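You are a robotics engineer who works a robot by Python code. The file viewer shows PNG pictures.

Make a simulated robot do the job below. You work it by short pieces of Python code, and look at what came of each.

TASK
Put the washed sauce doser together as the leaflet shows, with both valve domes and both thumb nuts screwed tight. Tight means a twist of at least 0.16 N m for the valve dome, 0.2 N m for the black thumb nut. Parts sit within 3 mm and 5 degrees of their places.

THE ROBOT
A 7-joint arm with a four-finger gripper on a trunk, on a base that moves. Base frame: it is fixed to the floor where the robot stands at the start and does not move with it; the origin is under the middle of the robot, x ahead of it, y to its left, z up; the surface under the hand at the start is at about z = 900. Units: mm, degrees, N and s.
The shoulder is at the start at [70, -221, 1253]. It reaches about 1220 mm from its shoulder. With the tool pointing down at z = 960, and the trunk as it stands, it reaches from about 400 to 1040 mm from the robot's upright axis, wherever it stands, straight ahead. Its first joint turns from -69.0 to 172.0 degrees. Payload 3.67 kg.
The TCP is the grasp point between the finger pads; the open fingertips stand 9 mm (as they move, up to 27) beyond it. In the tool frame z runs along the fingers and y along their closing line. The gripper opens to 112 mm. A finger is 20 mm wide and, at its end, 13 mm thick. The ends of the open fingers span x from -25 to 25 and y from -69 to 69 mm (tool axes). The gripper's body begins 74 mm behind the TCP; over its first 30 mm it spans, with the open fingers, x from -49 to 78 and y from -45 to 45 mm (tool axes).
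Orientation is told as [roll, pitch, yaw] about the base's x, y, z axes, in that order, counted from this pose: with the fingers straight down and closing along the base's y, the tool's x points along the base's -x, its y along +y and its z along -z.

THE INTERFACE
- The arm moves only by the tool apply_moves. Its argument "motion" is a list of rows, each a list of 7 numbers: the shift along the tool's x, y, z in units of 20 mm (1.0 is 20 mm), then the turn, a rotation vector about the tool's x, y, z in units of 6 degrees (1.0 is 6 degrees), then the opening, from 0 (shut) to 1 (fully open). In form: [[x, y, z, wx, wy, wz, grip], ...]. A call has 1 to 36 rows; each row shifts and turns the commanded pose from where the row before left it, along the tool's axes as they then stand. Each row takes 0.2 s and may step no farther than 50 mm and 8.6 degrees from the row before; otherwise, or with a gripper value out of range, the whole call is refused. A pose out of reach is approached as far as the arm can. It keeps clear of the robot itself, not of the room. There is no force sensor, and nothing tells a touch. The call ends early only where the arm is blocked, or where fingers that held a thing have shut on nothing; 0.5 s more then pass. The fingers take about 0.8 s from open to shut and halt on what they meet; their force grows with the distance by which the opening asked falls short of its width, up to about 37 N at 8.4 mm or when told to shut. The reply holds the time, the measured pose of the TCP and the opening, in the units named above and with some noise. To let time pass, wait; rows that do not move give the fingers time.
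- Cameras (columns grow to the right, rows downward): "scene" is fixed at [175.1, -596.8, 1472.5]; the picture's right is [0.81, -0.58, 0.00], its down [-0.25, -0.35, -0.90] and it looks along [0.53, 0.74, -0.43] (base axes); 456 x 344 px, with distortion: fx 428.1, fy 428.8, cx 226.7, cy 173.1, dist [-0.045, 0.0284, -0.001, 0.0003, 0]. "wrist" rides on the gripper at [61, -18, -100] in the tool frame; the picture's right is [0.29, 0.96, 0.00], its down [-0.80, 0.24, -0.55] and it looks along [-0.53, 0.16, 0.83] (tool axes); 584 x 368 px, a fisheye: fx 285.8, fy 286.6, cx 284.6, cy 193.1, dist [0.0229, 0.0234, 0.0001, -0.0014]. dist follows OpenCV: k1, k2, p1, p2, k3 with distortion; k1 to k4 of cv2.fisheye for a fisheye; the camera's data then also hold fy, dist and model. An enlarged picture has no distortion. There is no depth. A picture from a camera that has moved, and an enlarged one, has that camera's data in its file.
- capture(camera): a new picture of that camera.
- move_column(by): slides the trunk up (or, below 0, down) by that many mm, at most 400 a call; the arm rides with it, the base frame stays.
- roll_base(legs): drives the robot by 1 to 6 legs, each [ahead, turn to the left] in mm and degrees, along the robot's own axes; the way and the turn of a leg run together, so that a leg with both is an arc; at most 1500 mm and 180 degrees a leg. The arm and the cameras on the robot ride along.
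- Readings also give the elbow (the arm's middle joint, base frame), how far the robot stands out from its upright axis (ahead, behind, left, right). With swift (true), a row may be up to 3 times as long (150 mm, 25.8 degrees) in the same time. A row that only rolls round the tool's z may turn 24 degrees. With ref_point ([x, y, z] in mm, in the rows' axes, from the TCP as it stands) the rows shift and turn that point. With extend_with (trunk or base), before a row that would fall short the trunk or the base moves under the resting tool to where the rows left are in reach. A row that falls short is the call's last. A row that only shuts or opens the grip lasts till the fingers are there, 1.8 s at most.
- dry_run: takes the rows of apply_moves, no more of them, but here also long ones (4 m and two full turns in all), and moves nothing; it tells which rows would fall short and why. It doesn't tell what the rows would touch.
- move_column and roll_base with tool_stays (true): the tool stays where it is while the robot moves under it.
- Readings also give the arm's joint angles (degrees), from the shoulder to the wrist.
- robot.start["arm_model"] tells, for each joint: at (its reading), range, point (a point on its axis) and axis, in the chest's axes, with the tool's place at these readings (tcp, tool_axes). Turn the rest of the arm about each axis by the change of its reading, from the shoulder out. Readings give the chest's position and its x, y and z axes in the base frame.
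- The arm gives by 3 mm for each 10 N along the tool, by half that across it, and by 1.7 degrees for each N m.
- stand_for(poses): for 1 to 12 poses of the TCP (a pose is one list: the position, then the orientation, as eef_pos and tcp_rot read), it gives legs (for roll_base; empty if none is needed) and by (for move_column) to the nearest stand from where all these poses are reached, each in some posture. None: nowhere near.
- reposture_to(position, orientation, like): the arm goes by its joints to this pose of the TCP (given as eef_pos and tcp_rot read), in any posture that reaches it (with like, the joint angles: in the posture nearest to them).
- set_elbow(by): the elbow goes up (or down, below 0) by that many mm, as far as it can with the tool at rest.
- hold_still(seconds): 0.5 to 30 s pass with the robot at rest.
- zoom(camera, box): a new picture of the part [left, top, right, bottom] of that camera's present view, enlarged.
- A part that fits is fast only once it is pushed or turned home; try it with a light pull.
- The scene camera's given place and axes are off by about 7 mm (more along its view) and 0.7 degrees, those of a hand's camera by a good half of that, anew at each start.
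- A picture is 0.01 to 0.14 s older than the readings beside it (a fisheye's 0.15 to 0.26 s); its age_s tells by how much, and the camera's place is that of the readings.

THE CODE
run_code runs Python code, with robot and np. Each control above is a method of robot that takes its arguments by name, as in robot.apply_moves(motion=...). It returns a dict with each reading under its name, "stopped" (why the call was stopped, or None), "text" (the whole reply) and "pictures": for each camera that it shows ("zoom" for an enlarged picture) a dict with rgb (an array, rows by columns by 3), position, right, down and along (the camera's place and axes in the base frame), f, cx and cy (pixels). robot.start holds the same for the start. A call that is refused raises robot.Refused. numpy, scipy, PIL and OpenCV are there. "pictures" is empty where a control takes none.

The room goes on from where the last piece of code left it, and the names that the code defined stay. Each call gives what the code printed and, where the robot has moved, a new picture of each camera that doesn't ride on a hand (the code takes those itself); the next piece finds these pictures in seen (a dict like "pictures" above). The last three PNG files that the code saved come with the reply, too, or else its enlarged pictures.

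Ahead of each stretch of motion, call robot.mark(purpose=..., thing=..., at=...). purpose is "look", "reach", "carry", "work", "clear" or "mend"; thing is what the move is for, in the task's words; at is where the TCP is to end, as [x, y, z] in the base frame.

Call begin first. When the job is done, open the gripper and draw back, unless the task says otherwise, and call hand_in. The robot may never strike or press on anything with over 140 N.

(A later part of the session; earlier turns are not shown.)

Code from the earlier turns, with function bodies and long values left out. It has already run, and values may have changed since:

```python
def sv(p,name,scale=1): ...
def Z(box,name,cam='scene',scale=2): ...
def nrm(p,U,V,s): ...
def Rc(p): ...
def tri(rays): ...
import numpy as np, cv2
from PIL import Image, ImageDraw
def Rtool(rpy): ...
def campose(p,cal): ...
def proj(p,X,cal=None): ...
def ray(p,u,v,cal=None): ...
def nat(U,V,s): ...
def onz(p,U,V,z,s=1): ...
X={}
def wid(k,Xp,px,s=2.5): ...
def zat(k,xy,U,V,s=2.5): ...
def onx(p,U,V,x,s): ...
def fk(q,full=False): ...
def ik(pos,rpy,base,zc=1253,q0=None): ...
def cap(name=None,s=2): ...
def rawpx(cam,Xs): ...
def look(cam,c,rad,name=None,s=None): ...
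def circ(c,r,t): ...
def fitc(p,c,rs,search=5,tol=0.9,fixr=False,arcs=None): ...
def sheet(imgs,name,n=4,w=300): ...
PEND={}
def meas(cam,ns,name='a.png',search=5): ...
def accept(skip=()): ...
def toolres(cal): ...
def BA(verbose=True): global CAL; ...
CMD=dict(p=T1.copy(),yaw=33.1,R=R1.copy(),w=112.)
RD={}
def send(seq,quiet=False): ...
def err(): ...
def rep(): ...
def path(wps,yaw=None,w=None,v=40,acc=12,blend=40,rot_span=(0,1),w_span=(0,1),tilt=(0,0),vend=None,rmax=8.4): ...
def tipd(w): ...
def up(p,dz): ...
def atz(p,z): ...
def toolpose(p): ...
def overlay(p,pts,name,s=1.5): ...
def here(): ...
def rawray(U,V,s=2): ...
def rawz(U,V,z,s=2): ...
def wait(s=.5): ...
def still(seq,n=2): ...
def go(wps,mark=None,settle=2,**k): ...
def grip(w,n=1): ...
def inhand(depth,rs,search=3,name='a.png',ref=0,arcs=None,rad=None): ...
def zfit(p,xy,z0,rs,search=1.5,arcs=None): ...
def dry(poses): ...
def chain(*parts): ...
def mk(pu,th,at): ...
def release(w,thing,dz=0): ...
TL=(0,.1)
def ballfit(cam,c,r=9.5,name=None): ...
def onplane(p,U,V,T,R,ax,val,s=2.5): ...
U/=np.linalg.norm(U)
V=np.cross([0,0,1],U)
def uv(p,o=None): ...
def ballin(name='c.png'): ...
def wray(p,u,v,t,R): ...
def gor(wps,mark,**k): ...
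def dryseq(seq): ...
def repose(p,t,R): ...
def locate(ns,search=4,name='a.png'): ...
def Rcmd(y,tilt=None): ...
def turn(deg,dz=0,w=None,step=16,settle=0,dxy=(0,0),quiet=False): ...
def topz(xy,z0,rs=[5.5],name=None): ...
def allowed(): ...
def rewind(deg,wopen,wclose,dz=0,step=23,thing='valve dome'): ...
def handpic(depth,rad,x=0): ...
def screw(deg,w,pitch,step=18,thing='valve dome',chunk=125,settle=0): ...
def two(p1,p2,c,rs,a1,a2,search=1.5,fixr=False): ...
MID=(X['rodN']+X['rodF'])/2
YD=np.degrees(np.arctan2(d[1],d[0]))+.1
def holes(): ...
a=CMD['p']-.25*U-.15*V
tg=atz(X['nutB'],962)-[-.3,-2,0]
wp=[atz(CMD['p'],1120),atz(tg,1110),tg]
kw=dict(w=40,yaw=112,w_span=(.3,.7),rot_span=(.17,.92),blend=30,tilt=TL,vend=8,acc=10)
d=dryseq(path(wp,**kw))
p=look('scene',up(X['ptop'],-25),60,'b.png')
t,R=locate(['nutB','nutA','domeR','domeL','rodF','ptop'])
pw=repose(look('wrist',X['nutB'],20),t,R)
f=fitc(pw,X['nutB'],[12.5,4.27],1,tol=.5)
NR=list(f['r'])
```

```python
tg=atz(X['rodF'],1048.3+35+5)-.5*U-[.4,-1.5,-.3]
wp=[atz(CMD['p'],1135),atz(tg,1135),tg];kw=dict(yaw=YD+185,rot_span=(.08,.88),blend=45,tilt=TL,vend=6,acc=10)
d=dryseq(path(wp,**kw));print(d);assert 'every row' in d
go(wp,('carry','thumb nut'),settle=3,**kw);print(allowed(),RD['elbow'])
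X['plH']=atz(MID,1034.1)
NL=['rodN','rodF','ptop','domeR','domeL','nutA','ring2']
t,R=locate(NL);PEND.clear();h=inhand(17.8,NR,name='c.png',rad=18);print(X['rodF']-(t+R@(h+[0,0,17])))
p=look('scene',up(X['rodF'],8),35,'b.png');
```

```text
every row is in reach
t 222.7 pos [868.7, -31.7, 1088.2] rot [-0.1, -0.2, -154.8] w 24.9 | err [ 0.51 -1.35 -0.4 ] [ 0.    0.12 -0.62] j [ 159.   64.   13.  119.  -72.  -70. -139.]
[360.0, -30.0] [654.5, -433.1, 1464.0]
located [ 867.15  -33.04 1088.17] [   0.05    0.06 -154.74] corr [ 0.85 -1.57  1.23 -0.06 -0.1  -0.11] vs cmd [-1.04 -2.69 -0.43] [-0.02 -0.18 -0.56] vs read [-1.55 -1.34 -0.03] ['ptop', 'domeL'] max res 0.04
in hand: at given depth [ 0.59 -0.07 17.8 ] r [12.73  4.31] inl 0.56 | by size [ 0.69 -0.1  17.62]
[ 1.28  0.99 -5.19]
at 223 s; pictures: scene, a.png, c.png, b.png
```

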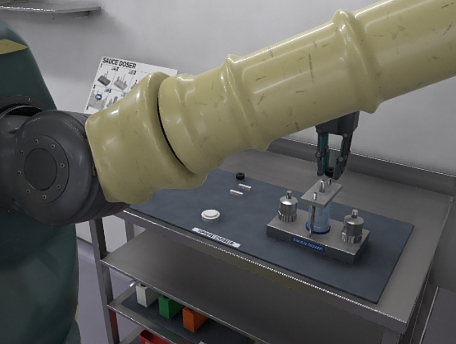

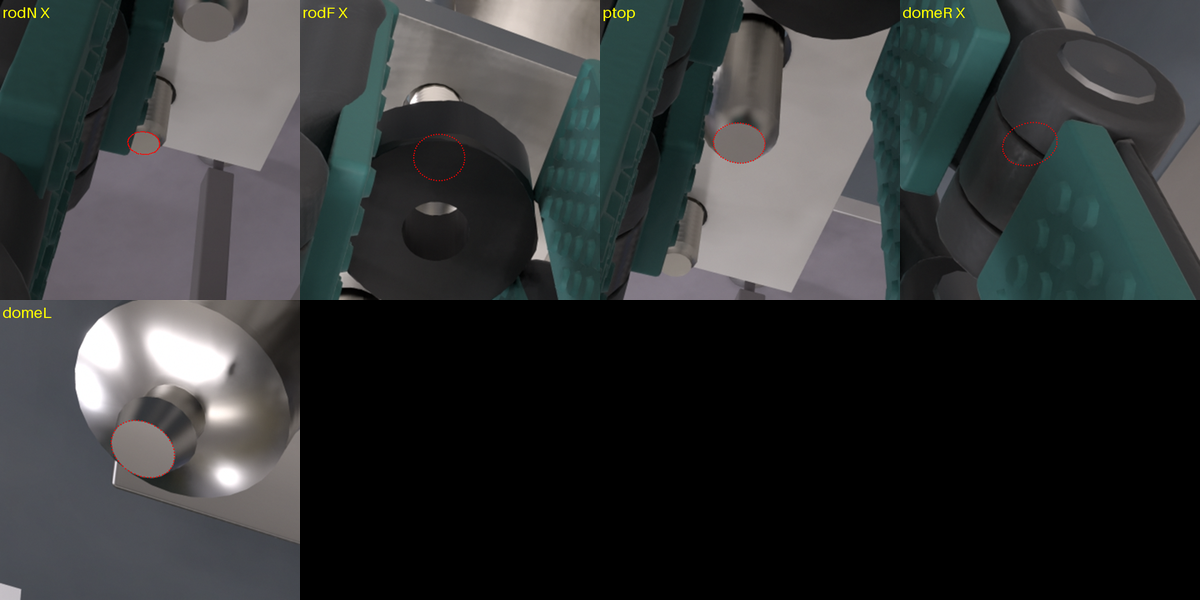

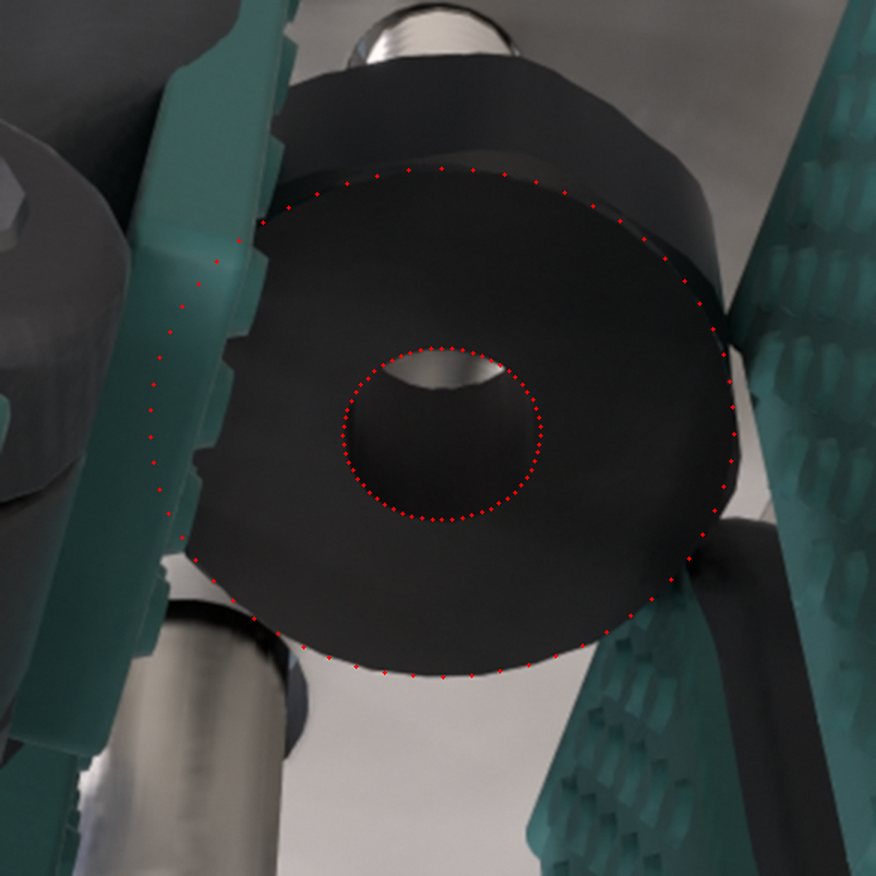

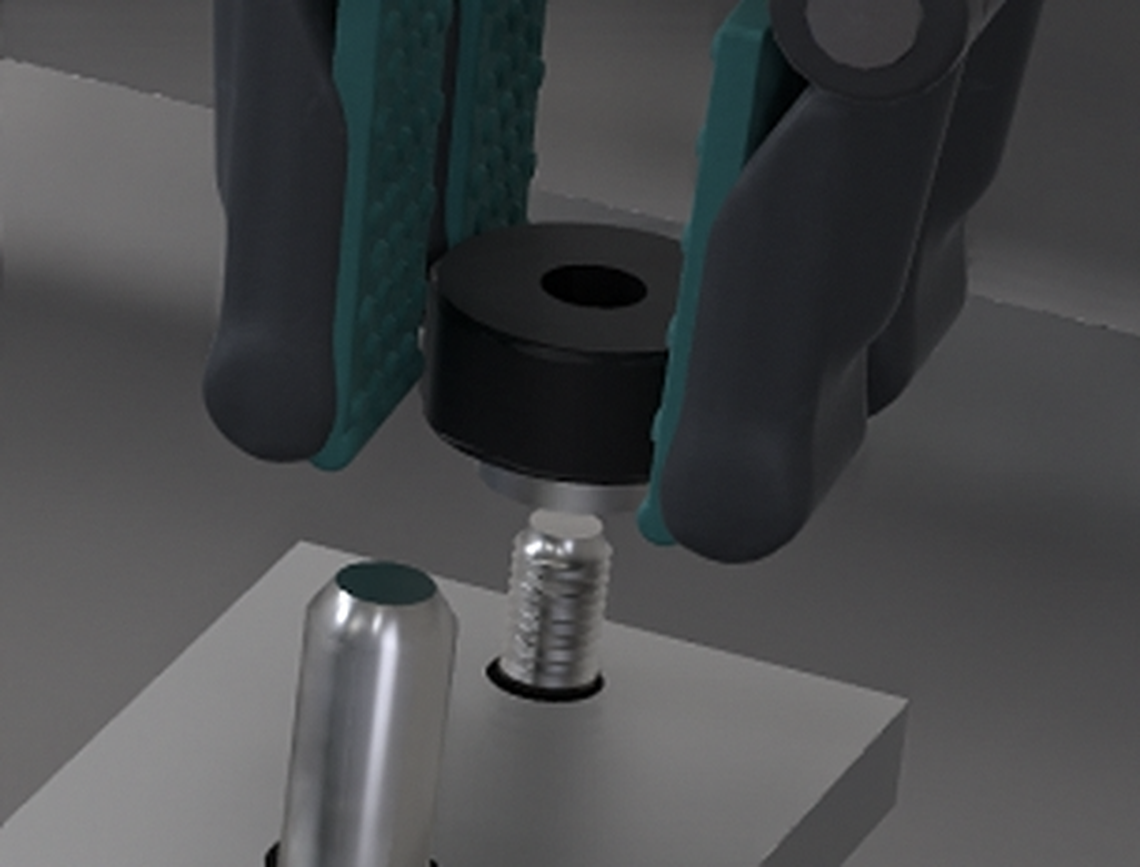

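```python
def nutpos(rod):
    global t,R,h
    t,R=locate(NL,name=None);PEND.clear();h=inhand(17.8,NR,name='c.png',rad=18)
    c=t+R@h;ps=look('scene',c,20);f=fitc(ps,c,[12.6,4.2],1.5,tol=.6);f['img'].save('x.png')
    print('wrist',c,'scene',f['c'],f['r'],f['inl'].round(2));return c,f['c']
RF=np.array([868.98,-31.76,1048.3]);RN=np.array([790.6,-61.62,1048.3])
c,cs=nutpos(RF);sh=RF-up((c+cs)/2,-17);print(sh);assert np.abs(sh[:2]).max()<2.2
go([CMD['p']+up(sh,1)],('carry','thumb nut'),tilt=TL,acc=2,v=2,settle=3)
c,cs=nutpos(RF);sh=RF-up((c+cs)/2,-17);print(sh)
p=look('scene',up(X['rodF'],8),35,'b.png');
```

```text
located [ 867.15  -33.03 1088.17] [   0.05    0.06 -154.74] corr [ 0.85 -1.57  1.23 -0.06 -0.1  -0.11] vs cmd [-1.04 -2.68 -0.43] [-0.02 -0.18 -0.56] vs read [-1.55 -1.33 -0.03] ['ptop', 'domeL'] max res 0.04
in hand: at given depth [ 0.59 -0.07 17.8 ] r [12.73  4.31] inl 0.55 | by size [ 0.67 -0.09 17.66]
wrist [ 867.74  -32.68 1070.51] scene [ 868.02  -32.51 1070.51] [12.83  4.24] 0.74
[ 1.1   0.83 -5.21]
t 224.0 pos [869.4, -30.3, 1082.5] rot [-0.1, -0.2, -154.8] w 24.9 | err [ 0.11 -0.78 -1.89] [ 0.    0.12 -0.62] j [ 158.   64.   13.  118.  -72.  -70. -139.]
located [ 868.35  -31.86 1082.63] [  -0.02    0.04 -154.98] corr [-1.19 -0.45 -0.45  0.1  -0.01 -0.31] vs cmd [-0.94 -2.34 -1.77] [ 0.04 -0.13 -0.8 ] vs read [-1.05 -1.56  0.13] ['rodN', 'ptop', 'domeL'] max res 0.16
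in hand: at given depth [ 0.57 -0.05 17.8 ] r [12.68  4.3 ] inl 0.57 | by size [ 0.37  0.01 18.16]
wrist [ 868.7   -31.7  1064.46] scene [ 870.58  -29.88 1064.46] [12.97  4.02] 0.18
[-0.66 -0.97  0.84]
at 224 s; pictures: scene, c.png, x.png, b.png
```

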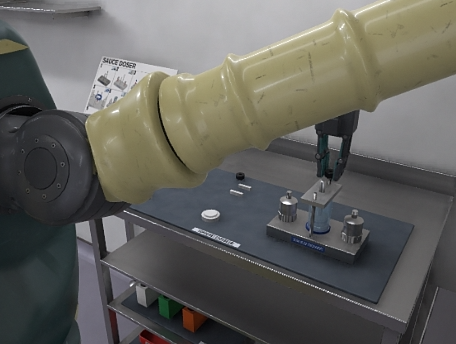

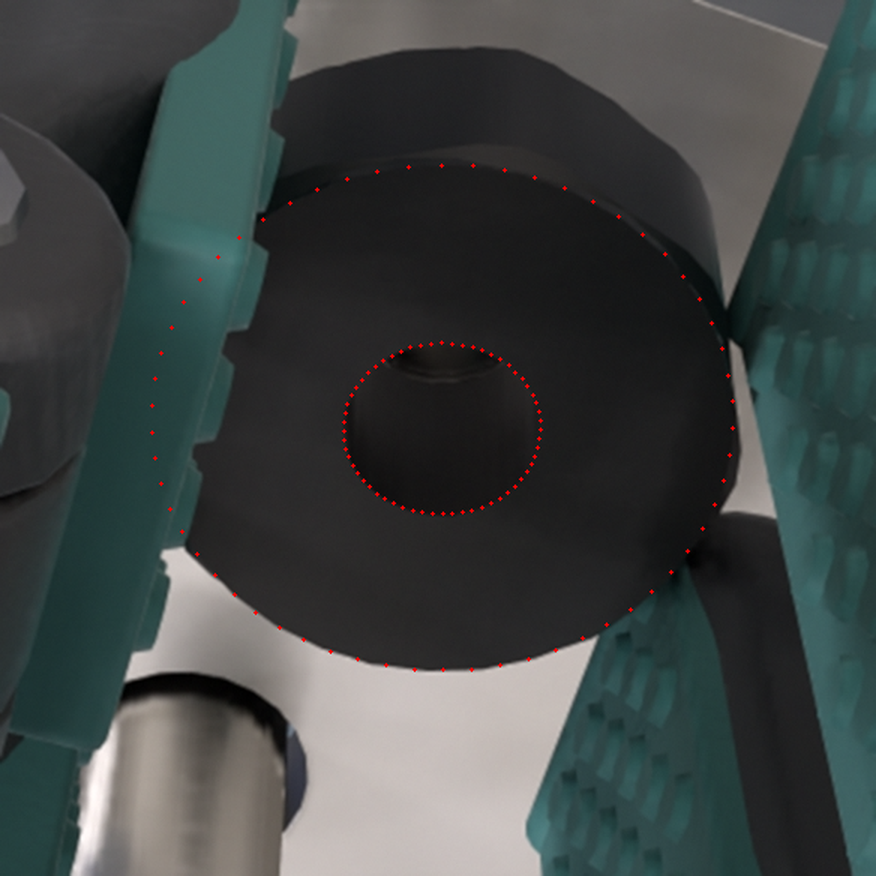

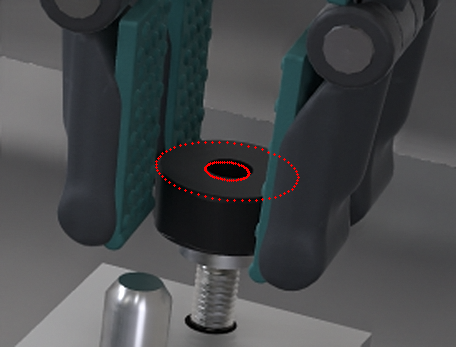

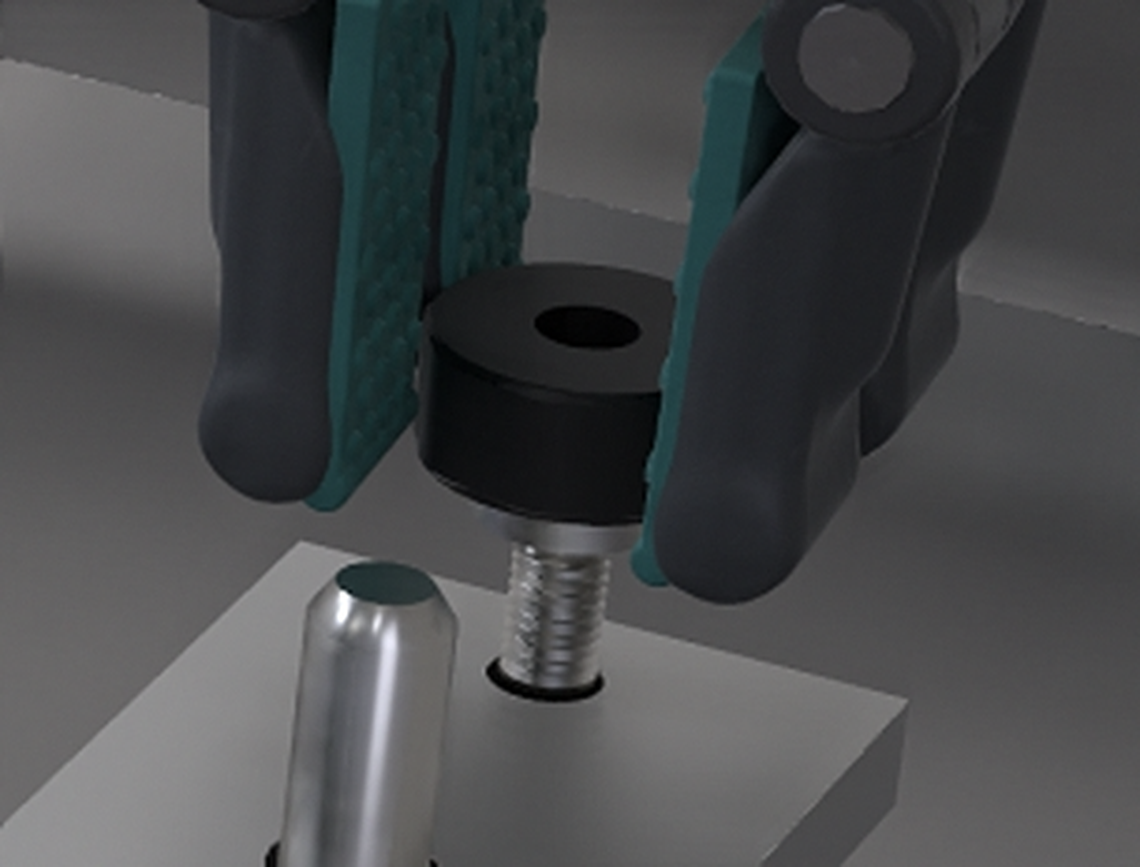

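```python
def nutz(rod,z0,name='x.png'):
    p=look('scene',atz(rod,z0),20);q,im=zfit(p,rod,z0,[12.75,4.22],search=5);im.save(name);return q[2]
zn=nutz(RF,1066)
e0=err()[0][2]
for i in range(3):
    go([CMD['p']+[.15*(i==0),0,-5]],('carry','thumb nut'),tilt=TL,acc=3,v=2.5,settle=0)
    if err()[0][2]-e0>1.8: break
zn=nutz(RF,zn-(1082.5-RD['eef_pos'][2]))
p=look('scene',up(X['rodF'],0),35,'b.png');
```

```text
zfit [ 868.89  -31.65 1066.22] side 0.14 r [12.8   4.24] inl 0.70
t 224.9 pos [869.9, -31.8, 1078.0] rot [-0.1, -0.3, -154.8] w 24.9 | err [ 0.46 -2.28 -1.39] [-0.04  0.21 -0.62] j [ 158.   64.   13.  118.  -73.  -69. -139.]
t 225.8 pos [869.5, -30.9, 1073.0] rot [0.0, -0.2, -154.8] w 24.9 | err [ 0.06 -1.38 -1.39] [-0.09  0.08 -0.62] j [ 158.   64.   13.  119.  -73.  -69. -139.]
t 226.6 pos [869.5, -30.9, 1072.9] rot [0.0, -0.2, -154.8] w 24.9 | err [ 0.06 -1.38  3.51] [-0.09  0.08 -0.62] j [ 157.   63.   13.  118.  -73.  -68. -139.]
zfit [ 868.96  -31.74 1056.18] side 0.03 r [12.73  4.2 ] inl 0.71
at 227 s; pictures: scene, x.png, b.png
```

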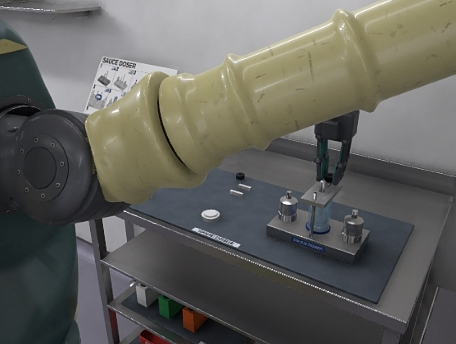

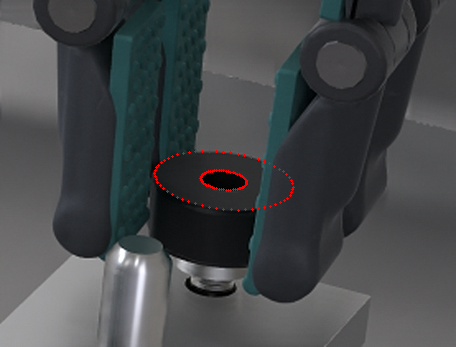

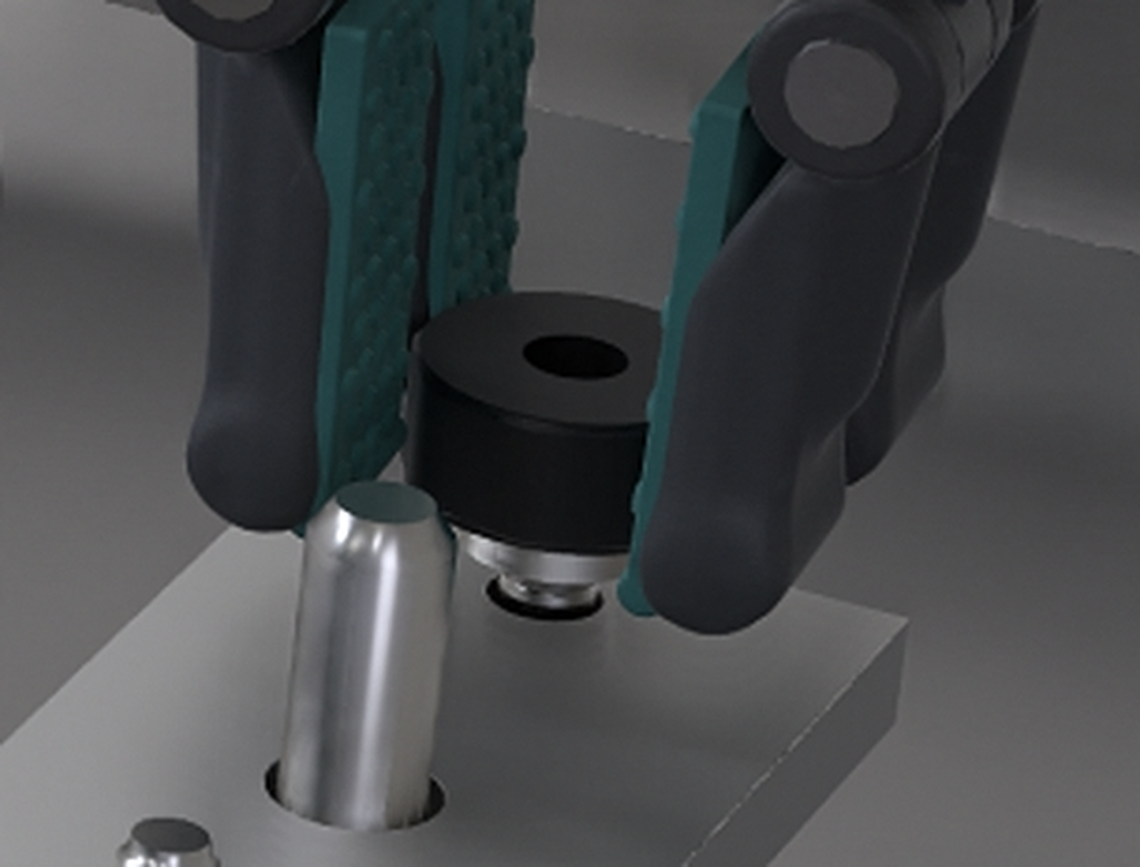

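```python
mk('work','thumb nut',atz(RF,1072.5))
turn(90,dz=3,dxy=(0,-.2),step=12,w=19);TOT=90
turn(90,dz=-.3,dxy=(-.3,-.3),step=14,settle=1);TOT+=90
z2=nutz(RF,zn-.6);print(zn-z2,allowed());zn=z2
meas('scene',['ptop','domeL','domeR'],'a.png',2);PEND.clear()
p=look('scene',up(X['rodF'],0),35,'b.png');
```

```text
t 228.6 pos [869.7, -31.3, 1073.2] rot [-0.1, -0.2, 115.7] w 24.9 | err [ 0.26 -1.58  0.81] [ 0.22 -0.1  -0.12] j [160.  54.   4. 118. -66. -59. -53.]
t 230.4 pos [869.4, -29.7, 1073.1] rot [-0.1, -0.1, 25.6] w 24.9 | err [0.26 0.32 1.01] [-0.05 -0.23 -0.22] j [159.  38.  -7. 118. -49. -44.  25.]
zfit [ 868.96  -31.73 1055.59] side 0.04 r [12.72  4.21] inl 0.73
0.5898147274242547 [240.0, -210.0]
ptop [ 828.8   -47.35 1060.5 ] d [ 0.05 -0.1 ] r [3.98] rms 0.09 inl 0.80
domeL [ 801.78   25.7  1009.75] d [0.1  0.24] r [5.48] rms 0.07 inl 0.96
domeR [ 858.04 -119.4  1009.56] d [0.35 0.15] r [5.49] rms 0.06 inl 0.95
at 230 s; pictures: scene, x.png, a.png, b.png
```

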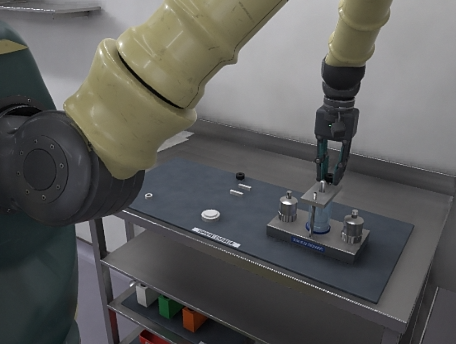

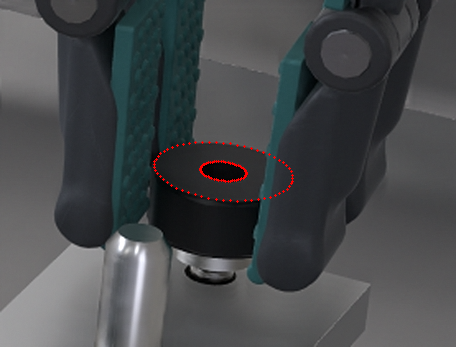

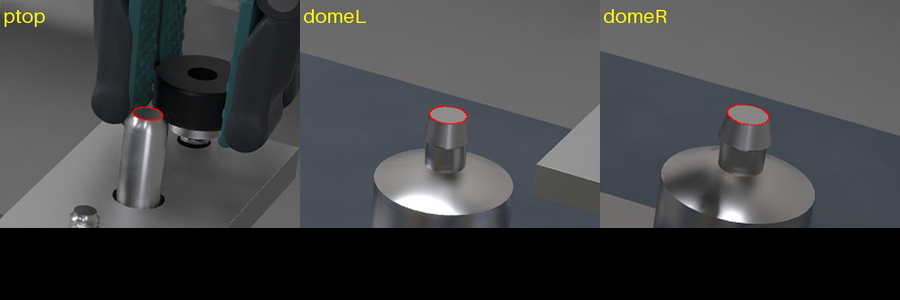

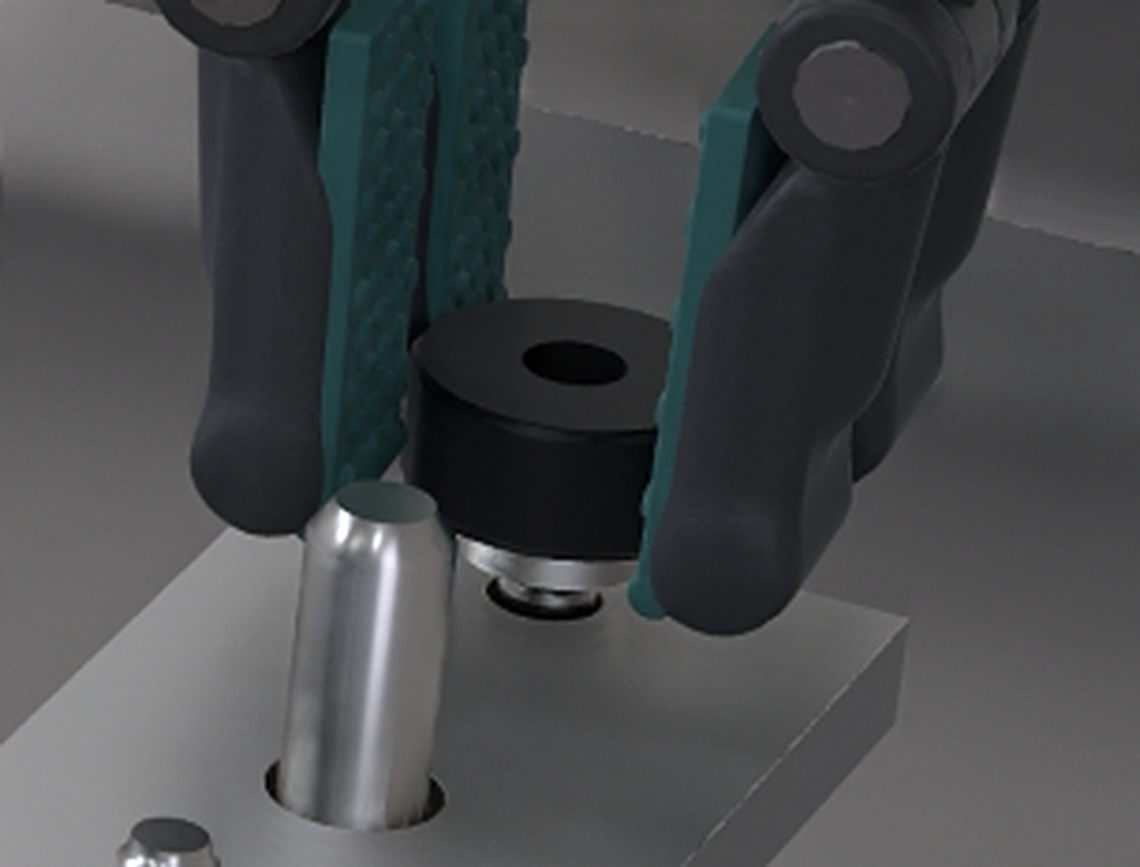

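```python
screw(195,19,1.25,thing='thumb nut');TOT+=195
z2=nutz(RF,zn-.68);print(zn-z2,allowed());zn=z2
def nutrewind(y1,q1,wopen=35,dz=1,lift=1093):
    q=up(CMD['p'],dz);y=CMD['yaw'];mk('reach','thumb nut',q1)
    seq=[(q,CMD['R'],CMD['w'],y),(q,CMD['R'],wopen,y)];hi=atz(q1,lift)
    seq+=[((q+hi)/2,Rcmd(y+7),wopen,y+7),(hi,Rcmd(y+15),wopen,y+15)]
    n=int(np.ceil((y1-y-33)/23));seq+=[(hi,Rcmd(a),wopen,a) for a in np.linspace(y+15,y1-18,n+1)[1:]]
    seq+=[(hi+(q1-hi)*f,Rcmd(a),wopen,a) for f,a in [(.2,y1-10),(.6,y1-3),(.9,y1),(1,y1)]]
    send(still(seq,1))
CF=np.array([869.3,-29.8,0])
nutrewind(YD+185,atz(CF,zn+17.5+1))
h=inhand(17.8,NR,name='c.png',rad=18);p=look('scene',up(X['rodF'],0),35,'b.png');
```

```text
t 233.2 pos [869.8, -31.9, 1071.6] rot [-0.1, -0.3, -169.2] w 24.9 | err [ 0.66 -1.88  0.19] [ 0.04  0.21 -0.02] j [146.   1. -30. 118.  28. -35. 152.]
zfit [ 868.94  -31.71 1054.9 ] side 0.06 r [12.72  4.22] inl 0.42
0.6819720921171211 [40.0, -360.0]
t 238.5 pos [869.1, -30.9, 1072.5] rot [-0.1, -0.2, -154.7] w 35.1 | err [-0.2 -1.1 -0.9] [ 0.    0.12 -0.52] j [ 157.   65.   14.  118.  -74.  -70. -139.]
in hand: at given depth [-0.16 -0.8  17.8 ] r [12.63  4.29] inl 0.70 | by size [-0.6  -0.67 18.59]
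at 239 s; pictures: scene, x.png, c.png, b.png
```

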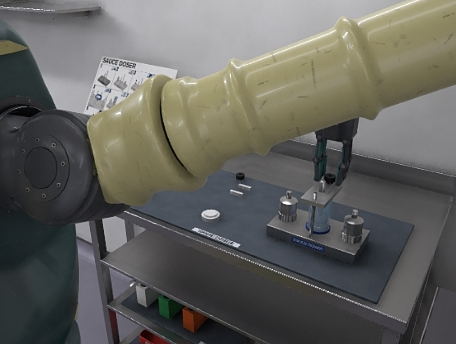

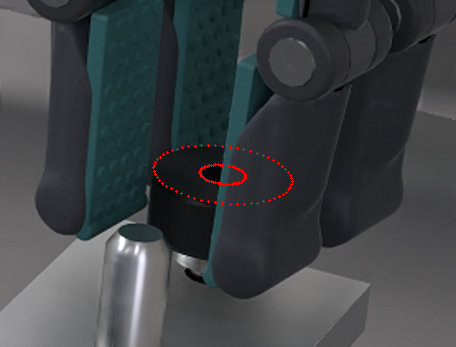

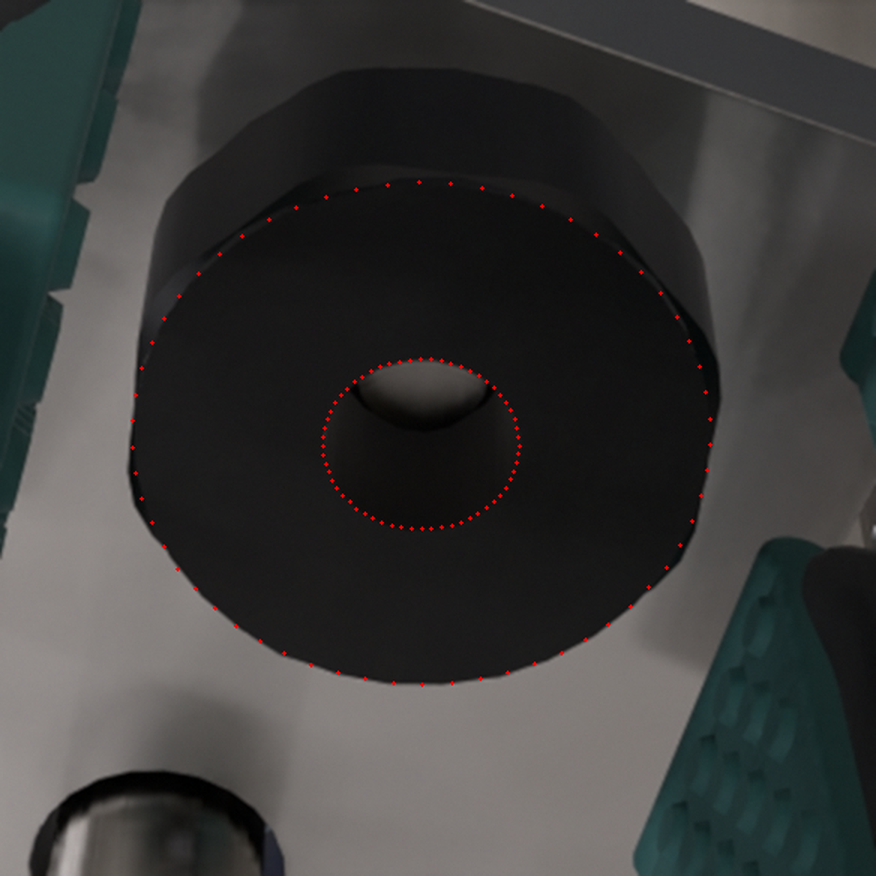

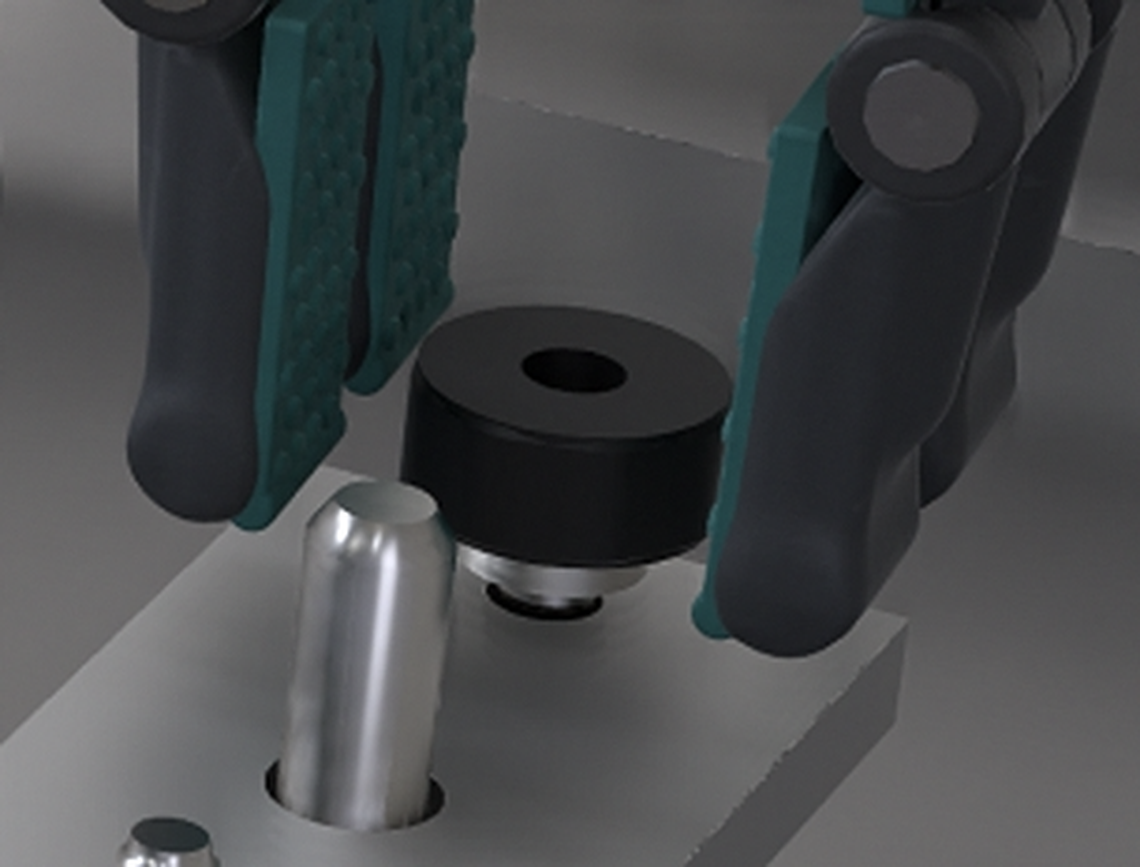

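```python
CF=np.array([868.95,-29.7,0])
send([(atz(CF,CMD['p'][2]-.7),CMD['R'],19,CMD['yaw'])],True)
for k in range(2):
    screw(375,19,1.25,thing='thumb nut');TOT+=375
    z2=nutz(RF,zn-1.3);print(TOT,zn-z2,allowed());dz_=zn-z2;zn=z2
    assert abs(dz_-1.3)<.15 and err()[1][2]<.5
    nutrewind(YD+185,atz(CF,zn+17.8),dz=.5)
h=inhand(17.8,NR,name='c.png',rad=18);p=look('scene',up(X['rodF'],0),35,'b.png');
meas('scene',['ptop','domeL','domeR'],'a.png',2);PEND.clear()
```

```text
t 244.5 pos [869.4, -31.6, 1071.2] rot [-0.1, 0.0, -170.0] w 24.5 | err [ 0.45 -1.9  -0.2 ] [ 0.1  -0.08 -0.82] j [146.   0. -30. 119.  28. -35. 153.]
zfit [ 868.98  -31.76 1053.6 ] side 0.0 r [12.78  4.31] inl 0.35
750 1.3047541408045618 [40.0, -360.0]
t 249.6 pos [869.0, -31.3, 1071.0] rot [0.0, -0.4, -154.6] w 34.9 | err [ 0.05 -1.6  -0.4 ] [-0.17  0.26 -0.42] j [ 157.   64.   13.  118.  -73.  -69. -139.]
t 255.3 pos [870.2, -31.0, 1069.6] rot [0.0, 0.0, -169.7] w 24.3 | err [ 1.25 -1.3  -0.5 ] [-0.   -0.1  -0.52] j [146.   1. -30. 119.  28. -34. 153.]
zfit [ 868.92  -31.69 1052.34] side 0.09 r [12.75  4.29] inl 0.40
1125 1.256843213097909 [40.0, -360.0]
t 260.4 pos [870.3, -31.2, 1069.7] rot [0.1, -0.2, -154.4] w 34.3 | err [ 1.35 -1.5  -0.44] [-0.18  0.04 -0.22] j [ 156.   65.   14.  119.  -74.  -69. -139.]
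in hand: at given depth [ 0.66  0.11 17.8 ] r [12.66  4.31] inl 0.52 | by size [ 0.36  0.2  18.34]
ptop [ 828.74  -47.19 1060.5 ] d [-0.01  0.06] r [4.02] rms 0.09 inl 0.59
domeL [ 801.71   25.78 1009.75] d [0.03 0.33] r [5.49] rms 0.06 inl 0.97
domeR [ 858.01 -119.3  1009.56] d [0.33 0.25] r [5.5] rms 0.06 inl 0.96
at 260 s; pictures: scene, c.png, b.png, a.png
```

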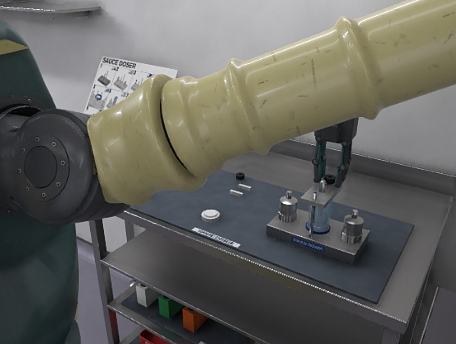

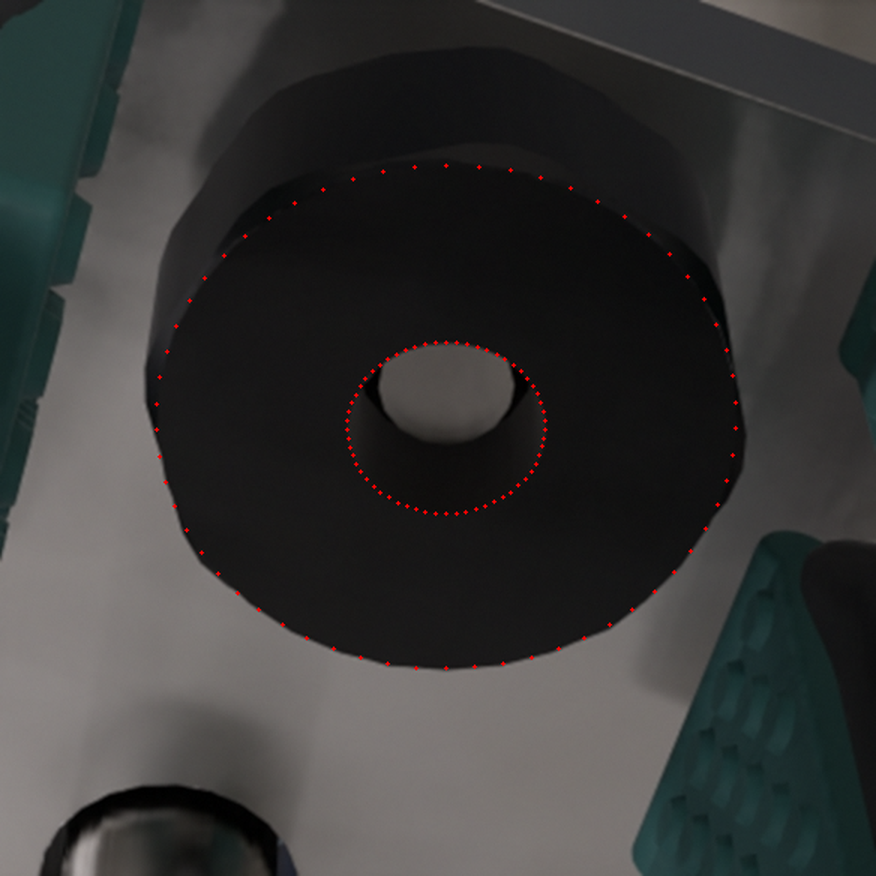

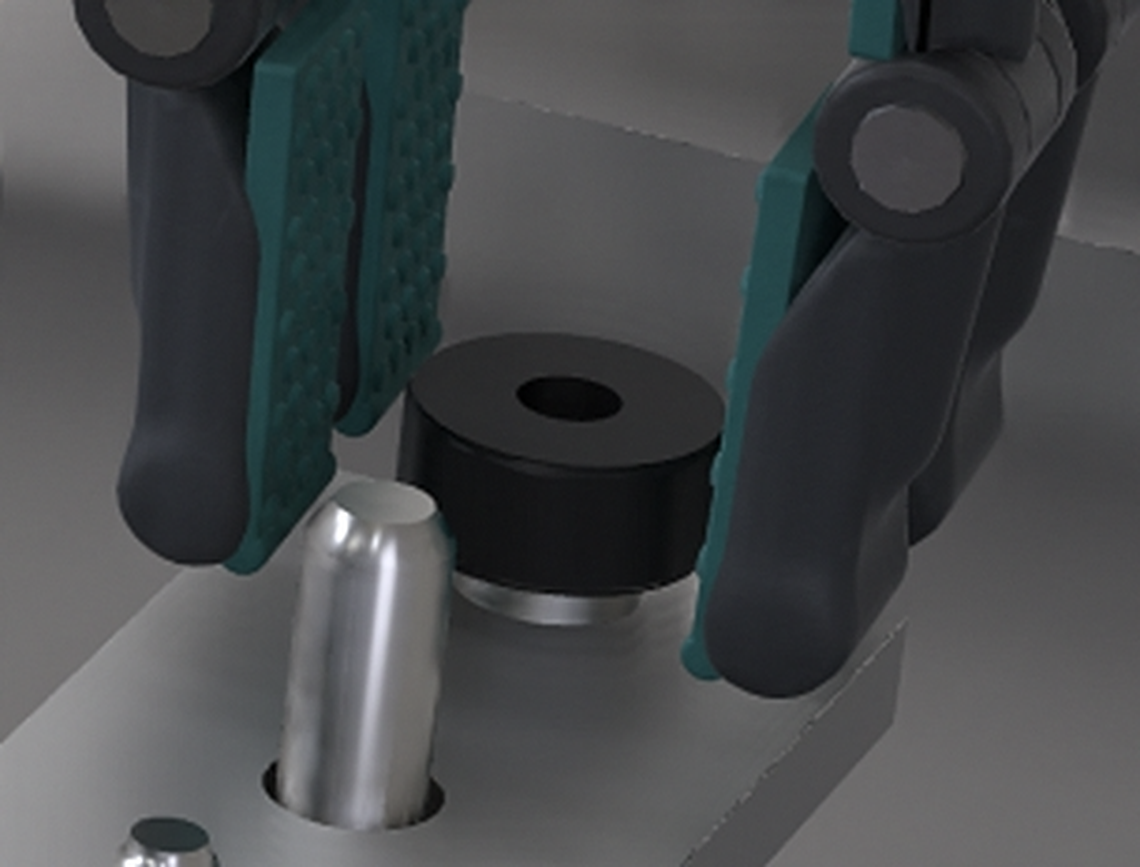

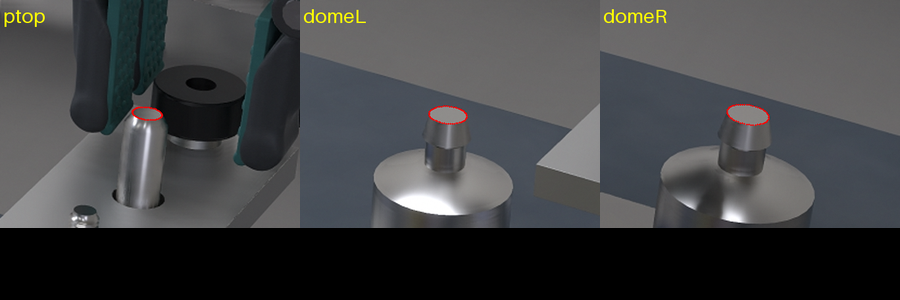

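```python
screw(180,16,1.25,thing='thumb nut');TOT+=180
z2=nutz(RF,zn-.6);print(TOT,zn-z2);zn=z2
ims=[handpic(20,17)]
if err()[1][2]<.4:
  for d_ in (50,40,30,12,12,12,12,12):
    turn(d_,dz=-d_/360*1.25,step=12);TOT+=d_;ims.append(handpic(20,17))
    if err()[1][2]>0.4: break
sheet([Image.fromarray((np.sqrt(np.array(i)/255)*255).astype(np.uint8)) for i in ims],'a.png',4,300);print(TOT,CMD['yaw'],allowed())
p=look('scene',up(X['rodF'],0),35,'b.png');
```

```text
t 263.9 pos [870.3, -31.0, 1069.5] rot [0.1, 0.1, 25.3] w 24.1 | err [ 1.35 -1.3  -0.02] [ 0.05  0.03 -0.52] j [160.  40.  -6. 119. -52. -46.  28.]
zfit [ 868.9   -31.66 1051.72] side 0.13 r [12.72  4.23] inl 0.75
1305 0.6205806321736418
t 265.2 pos [870.2, -31.1, 1069.4] rot [0.2, 0.1, -24.5] w 24.1 | err [ 1.25 -1.4   0.06] [ 0.22 -0.09 -0.32] j [158.  30. -12. 119. -37. -37.  65.]
t 266.3 pos [870.2, -31.1, 1069.2] rot [-0.1, 0.1, -64.4] w 24.1 | err [ 1.25 -1.4  -0.  ] [ 0.05  0.03 -0.22] j [155.  22. -16. 119. -22. -33.  92.]
t 267.2 pos [870.2, -31.1, 1069.1] rot [0.0, 0.1, -94.4] w 24.1 | err [ 1.25 -1.4  -0.  ] [ 0.1  -0.11 -0.22] j [153.  16. -20. 119.  -9. -31. 110.]
t 267.8 pos [870.2, -31.0, 1069.1] rot [0.0, 0.0, -106.4] w 24.1 | err [ 1.25 -1.3   0.04] [-0.   -0.1  -0.22] j [153.  14. -21. 119.  -4. -31. 118.]
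t 268.5 pos [870.0, -31.6, 1068.2] rot [0.0, 0.0, -118.2] w 24.1 | err [ 1.05 -1.9  -0.82] [-0.   -0.1  -0.02] j [152.  12. -22. 119.   1. -31. 125.]
t 269.1 pos [870.0, -31.6, 1068.2] rot [0.1, 0.1, -130.1] w 24.1 | err [ 1.05 -1.9  -0.78] [ 0.01 -0.24  0.08] j [151.  10. -24. 119.   6. -31. 133.]
t 269.7 pos [869.9, -31.6, 1068.1] rot [0.0, 0.1, -142.2] w 24.1 | err [ 0.95 -1.9  -0.83] [ 0.06 -0.18 -0.02] j [150.   8. -25. 119.  12. -31. 140.]
t 270.3 pos [869.9, -31.6, 1068.1] rot [0.0, 0.2, -154.4] w 24.1 | err [ 0.95 -1.9  -0.79] [ 0.09 -0.28 -0.22] j [149.   6. -26. 119.  17. -32. 148.]
1485 -154.1798674100201 [60.0, -360.0]
at 270 s; pictures: scene, x.png, a.png, b.png
```

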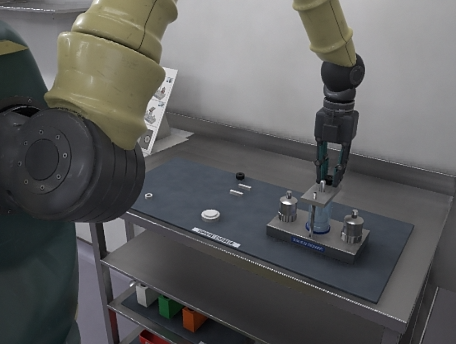

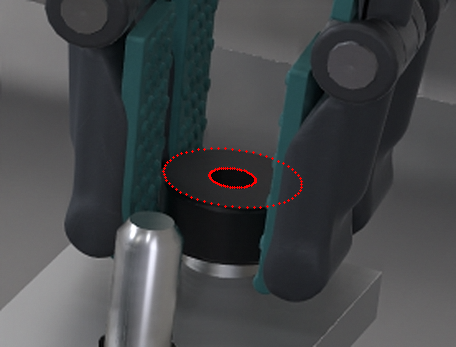

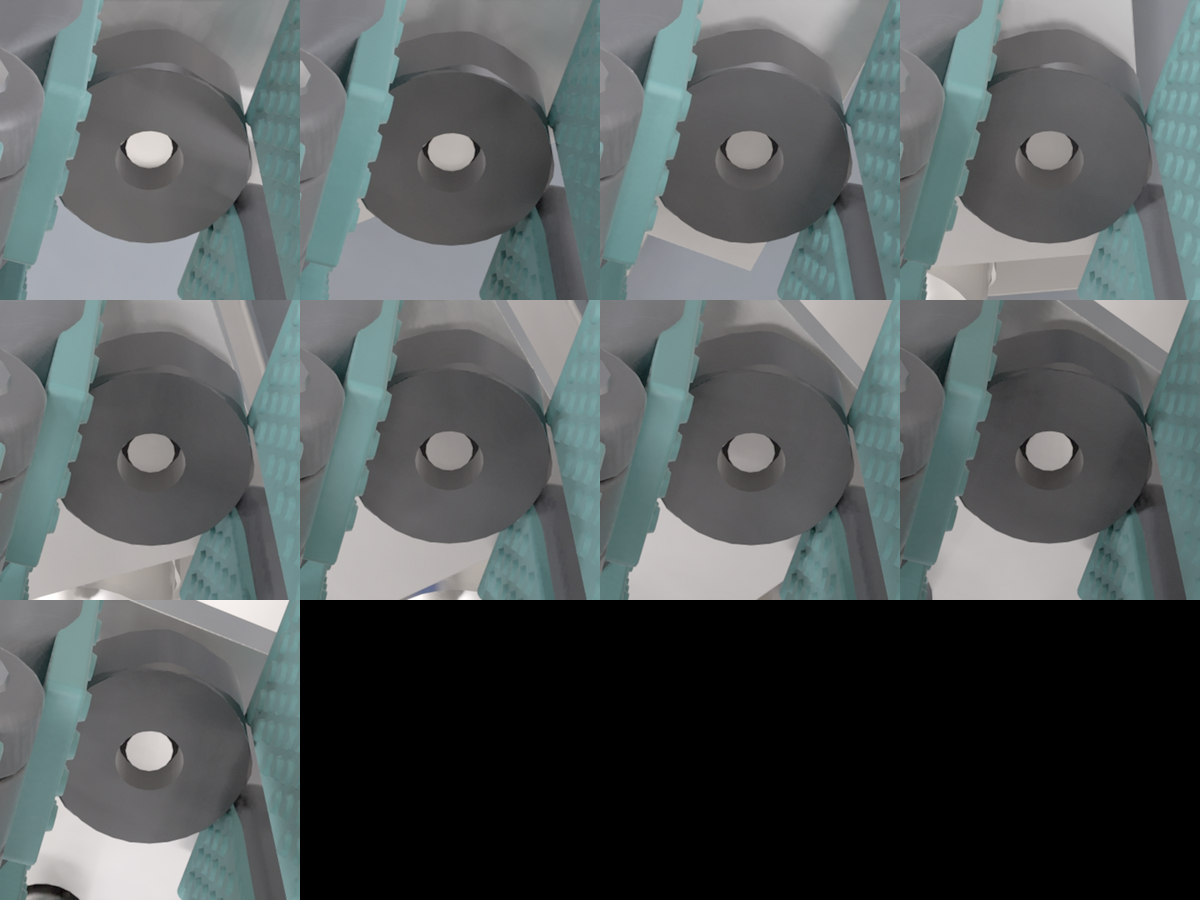

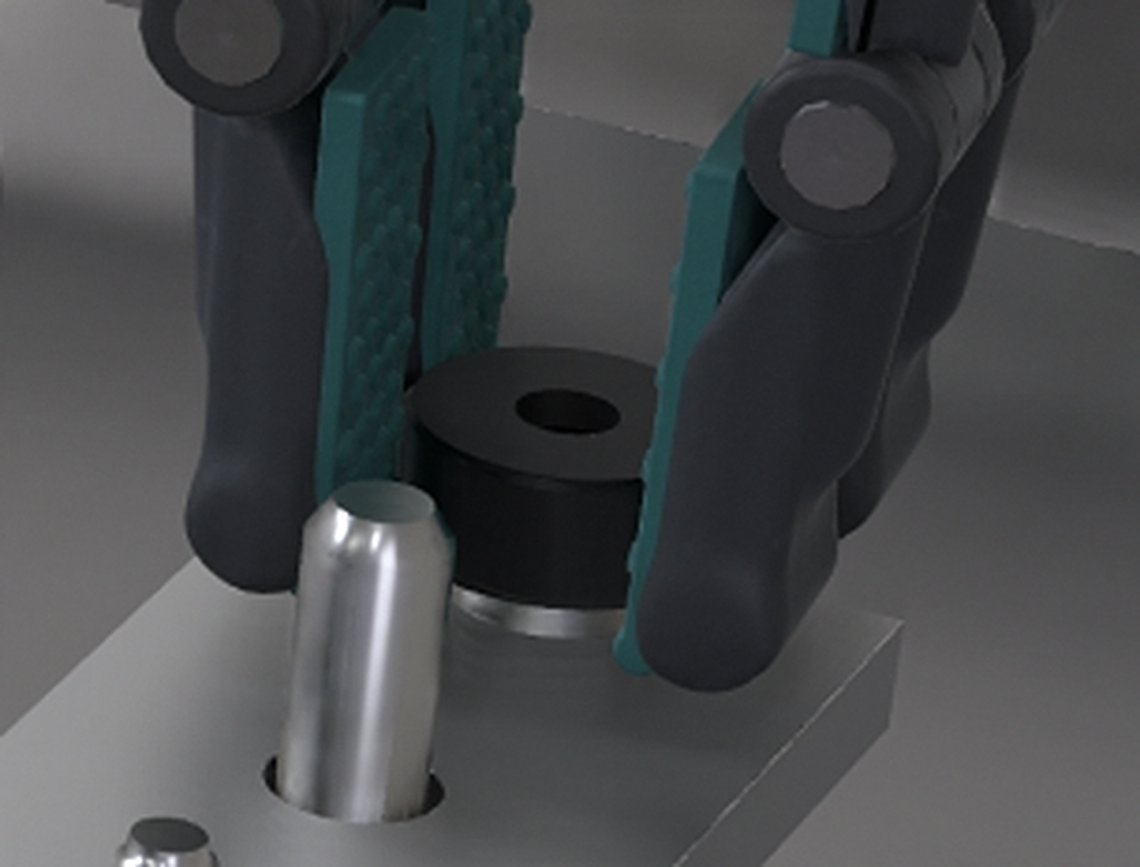

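```python
z2=nutz(RF,zn-.6);print(TOT,zn-z2);zn=z2
p=look('scene',up(X['ptop'],-25),60,'b.png');q,im=zfit(p,MID,1034.4,[7.15],arcs=[[(110,330)]]);q,im=zfit(p,RN,1035,[4.7],arcs=[[(110,330)]],search=3)
look('scene',up(X['cyl'],2),32,'a.png');look('scene',up(X['boss'],5),35,'c.png');
```

```text
zfit [ 868.87  -31.63 1051.09] side 0.17 r [12.73  4.25] inl 0.76
1485 0.632726717796686
zfit [ 829.63  -46.45 1034.48] side 0.14 r [7.19] inl 0.61
zfit [ 790.67  -61.7  1035.32] side 0.1 r [4.81] inl 0.57
at 270 s; pictures: b.png, a.png, c.png
```

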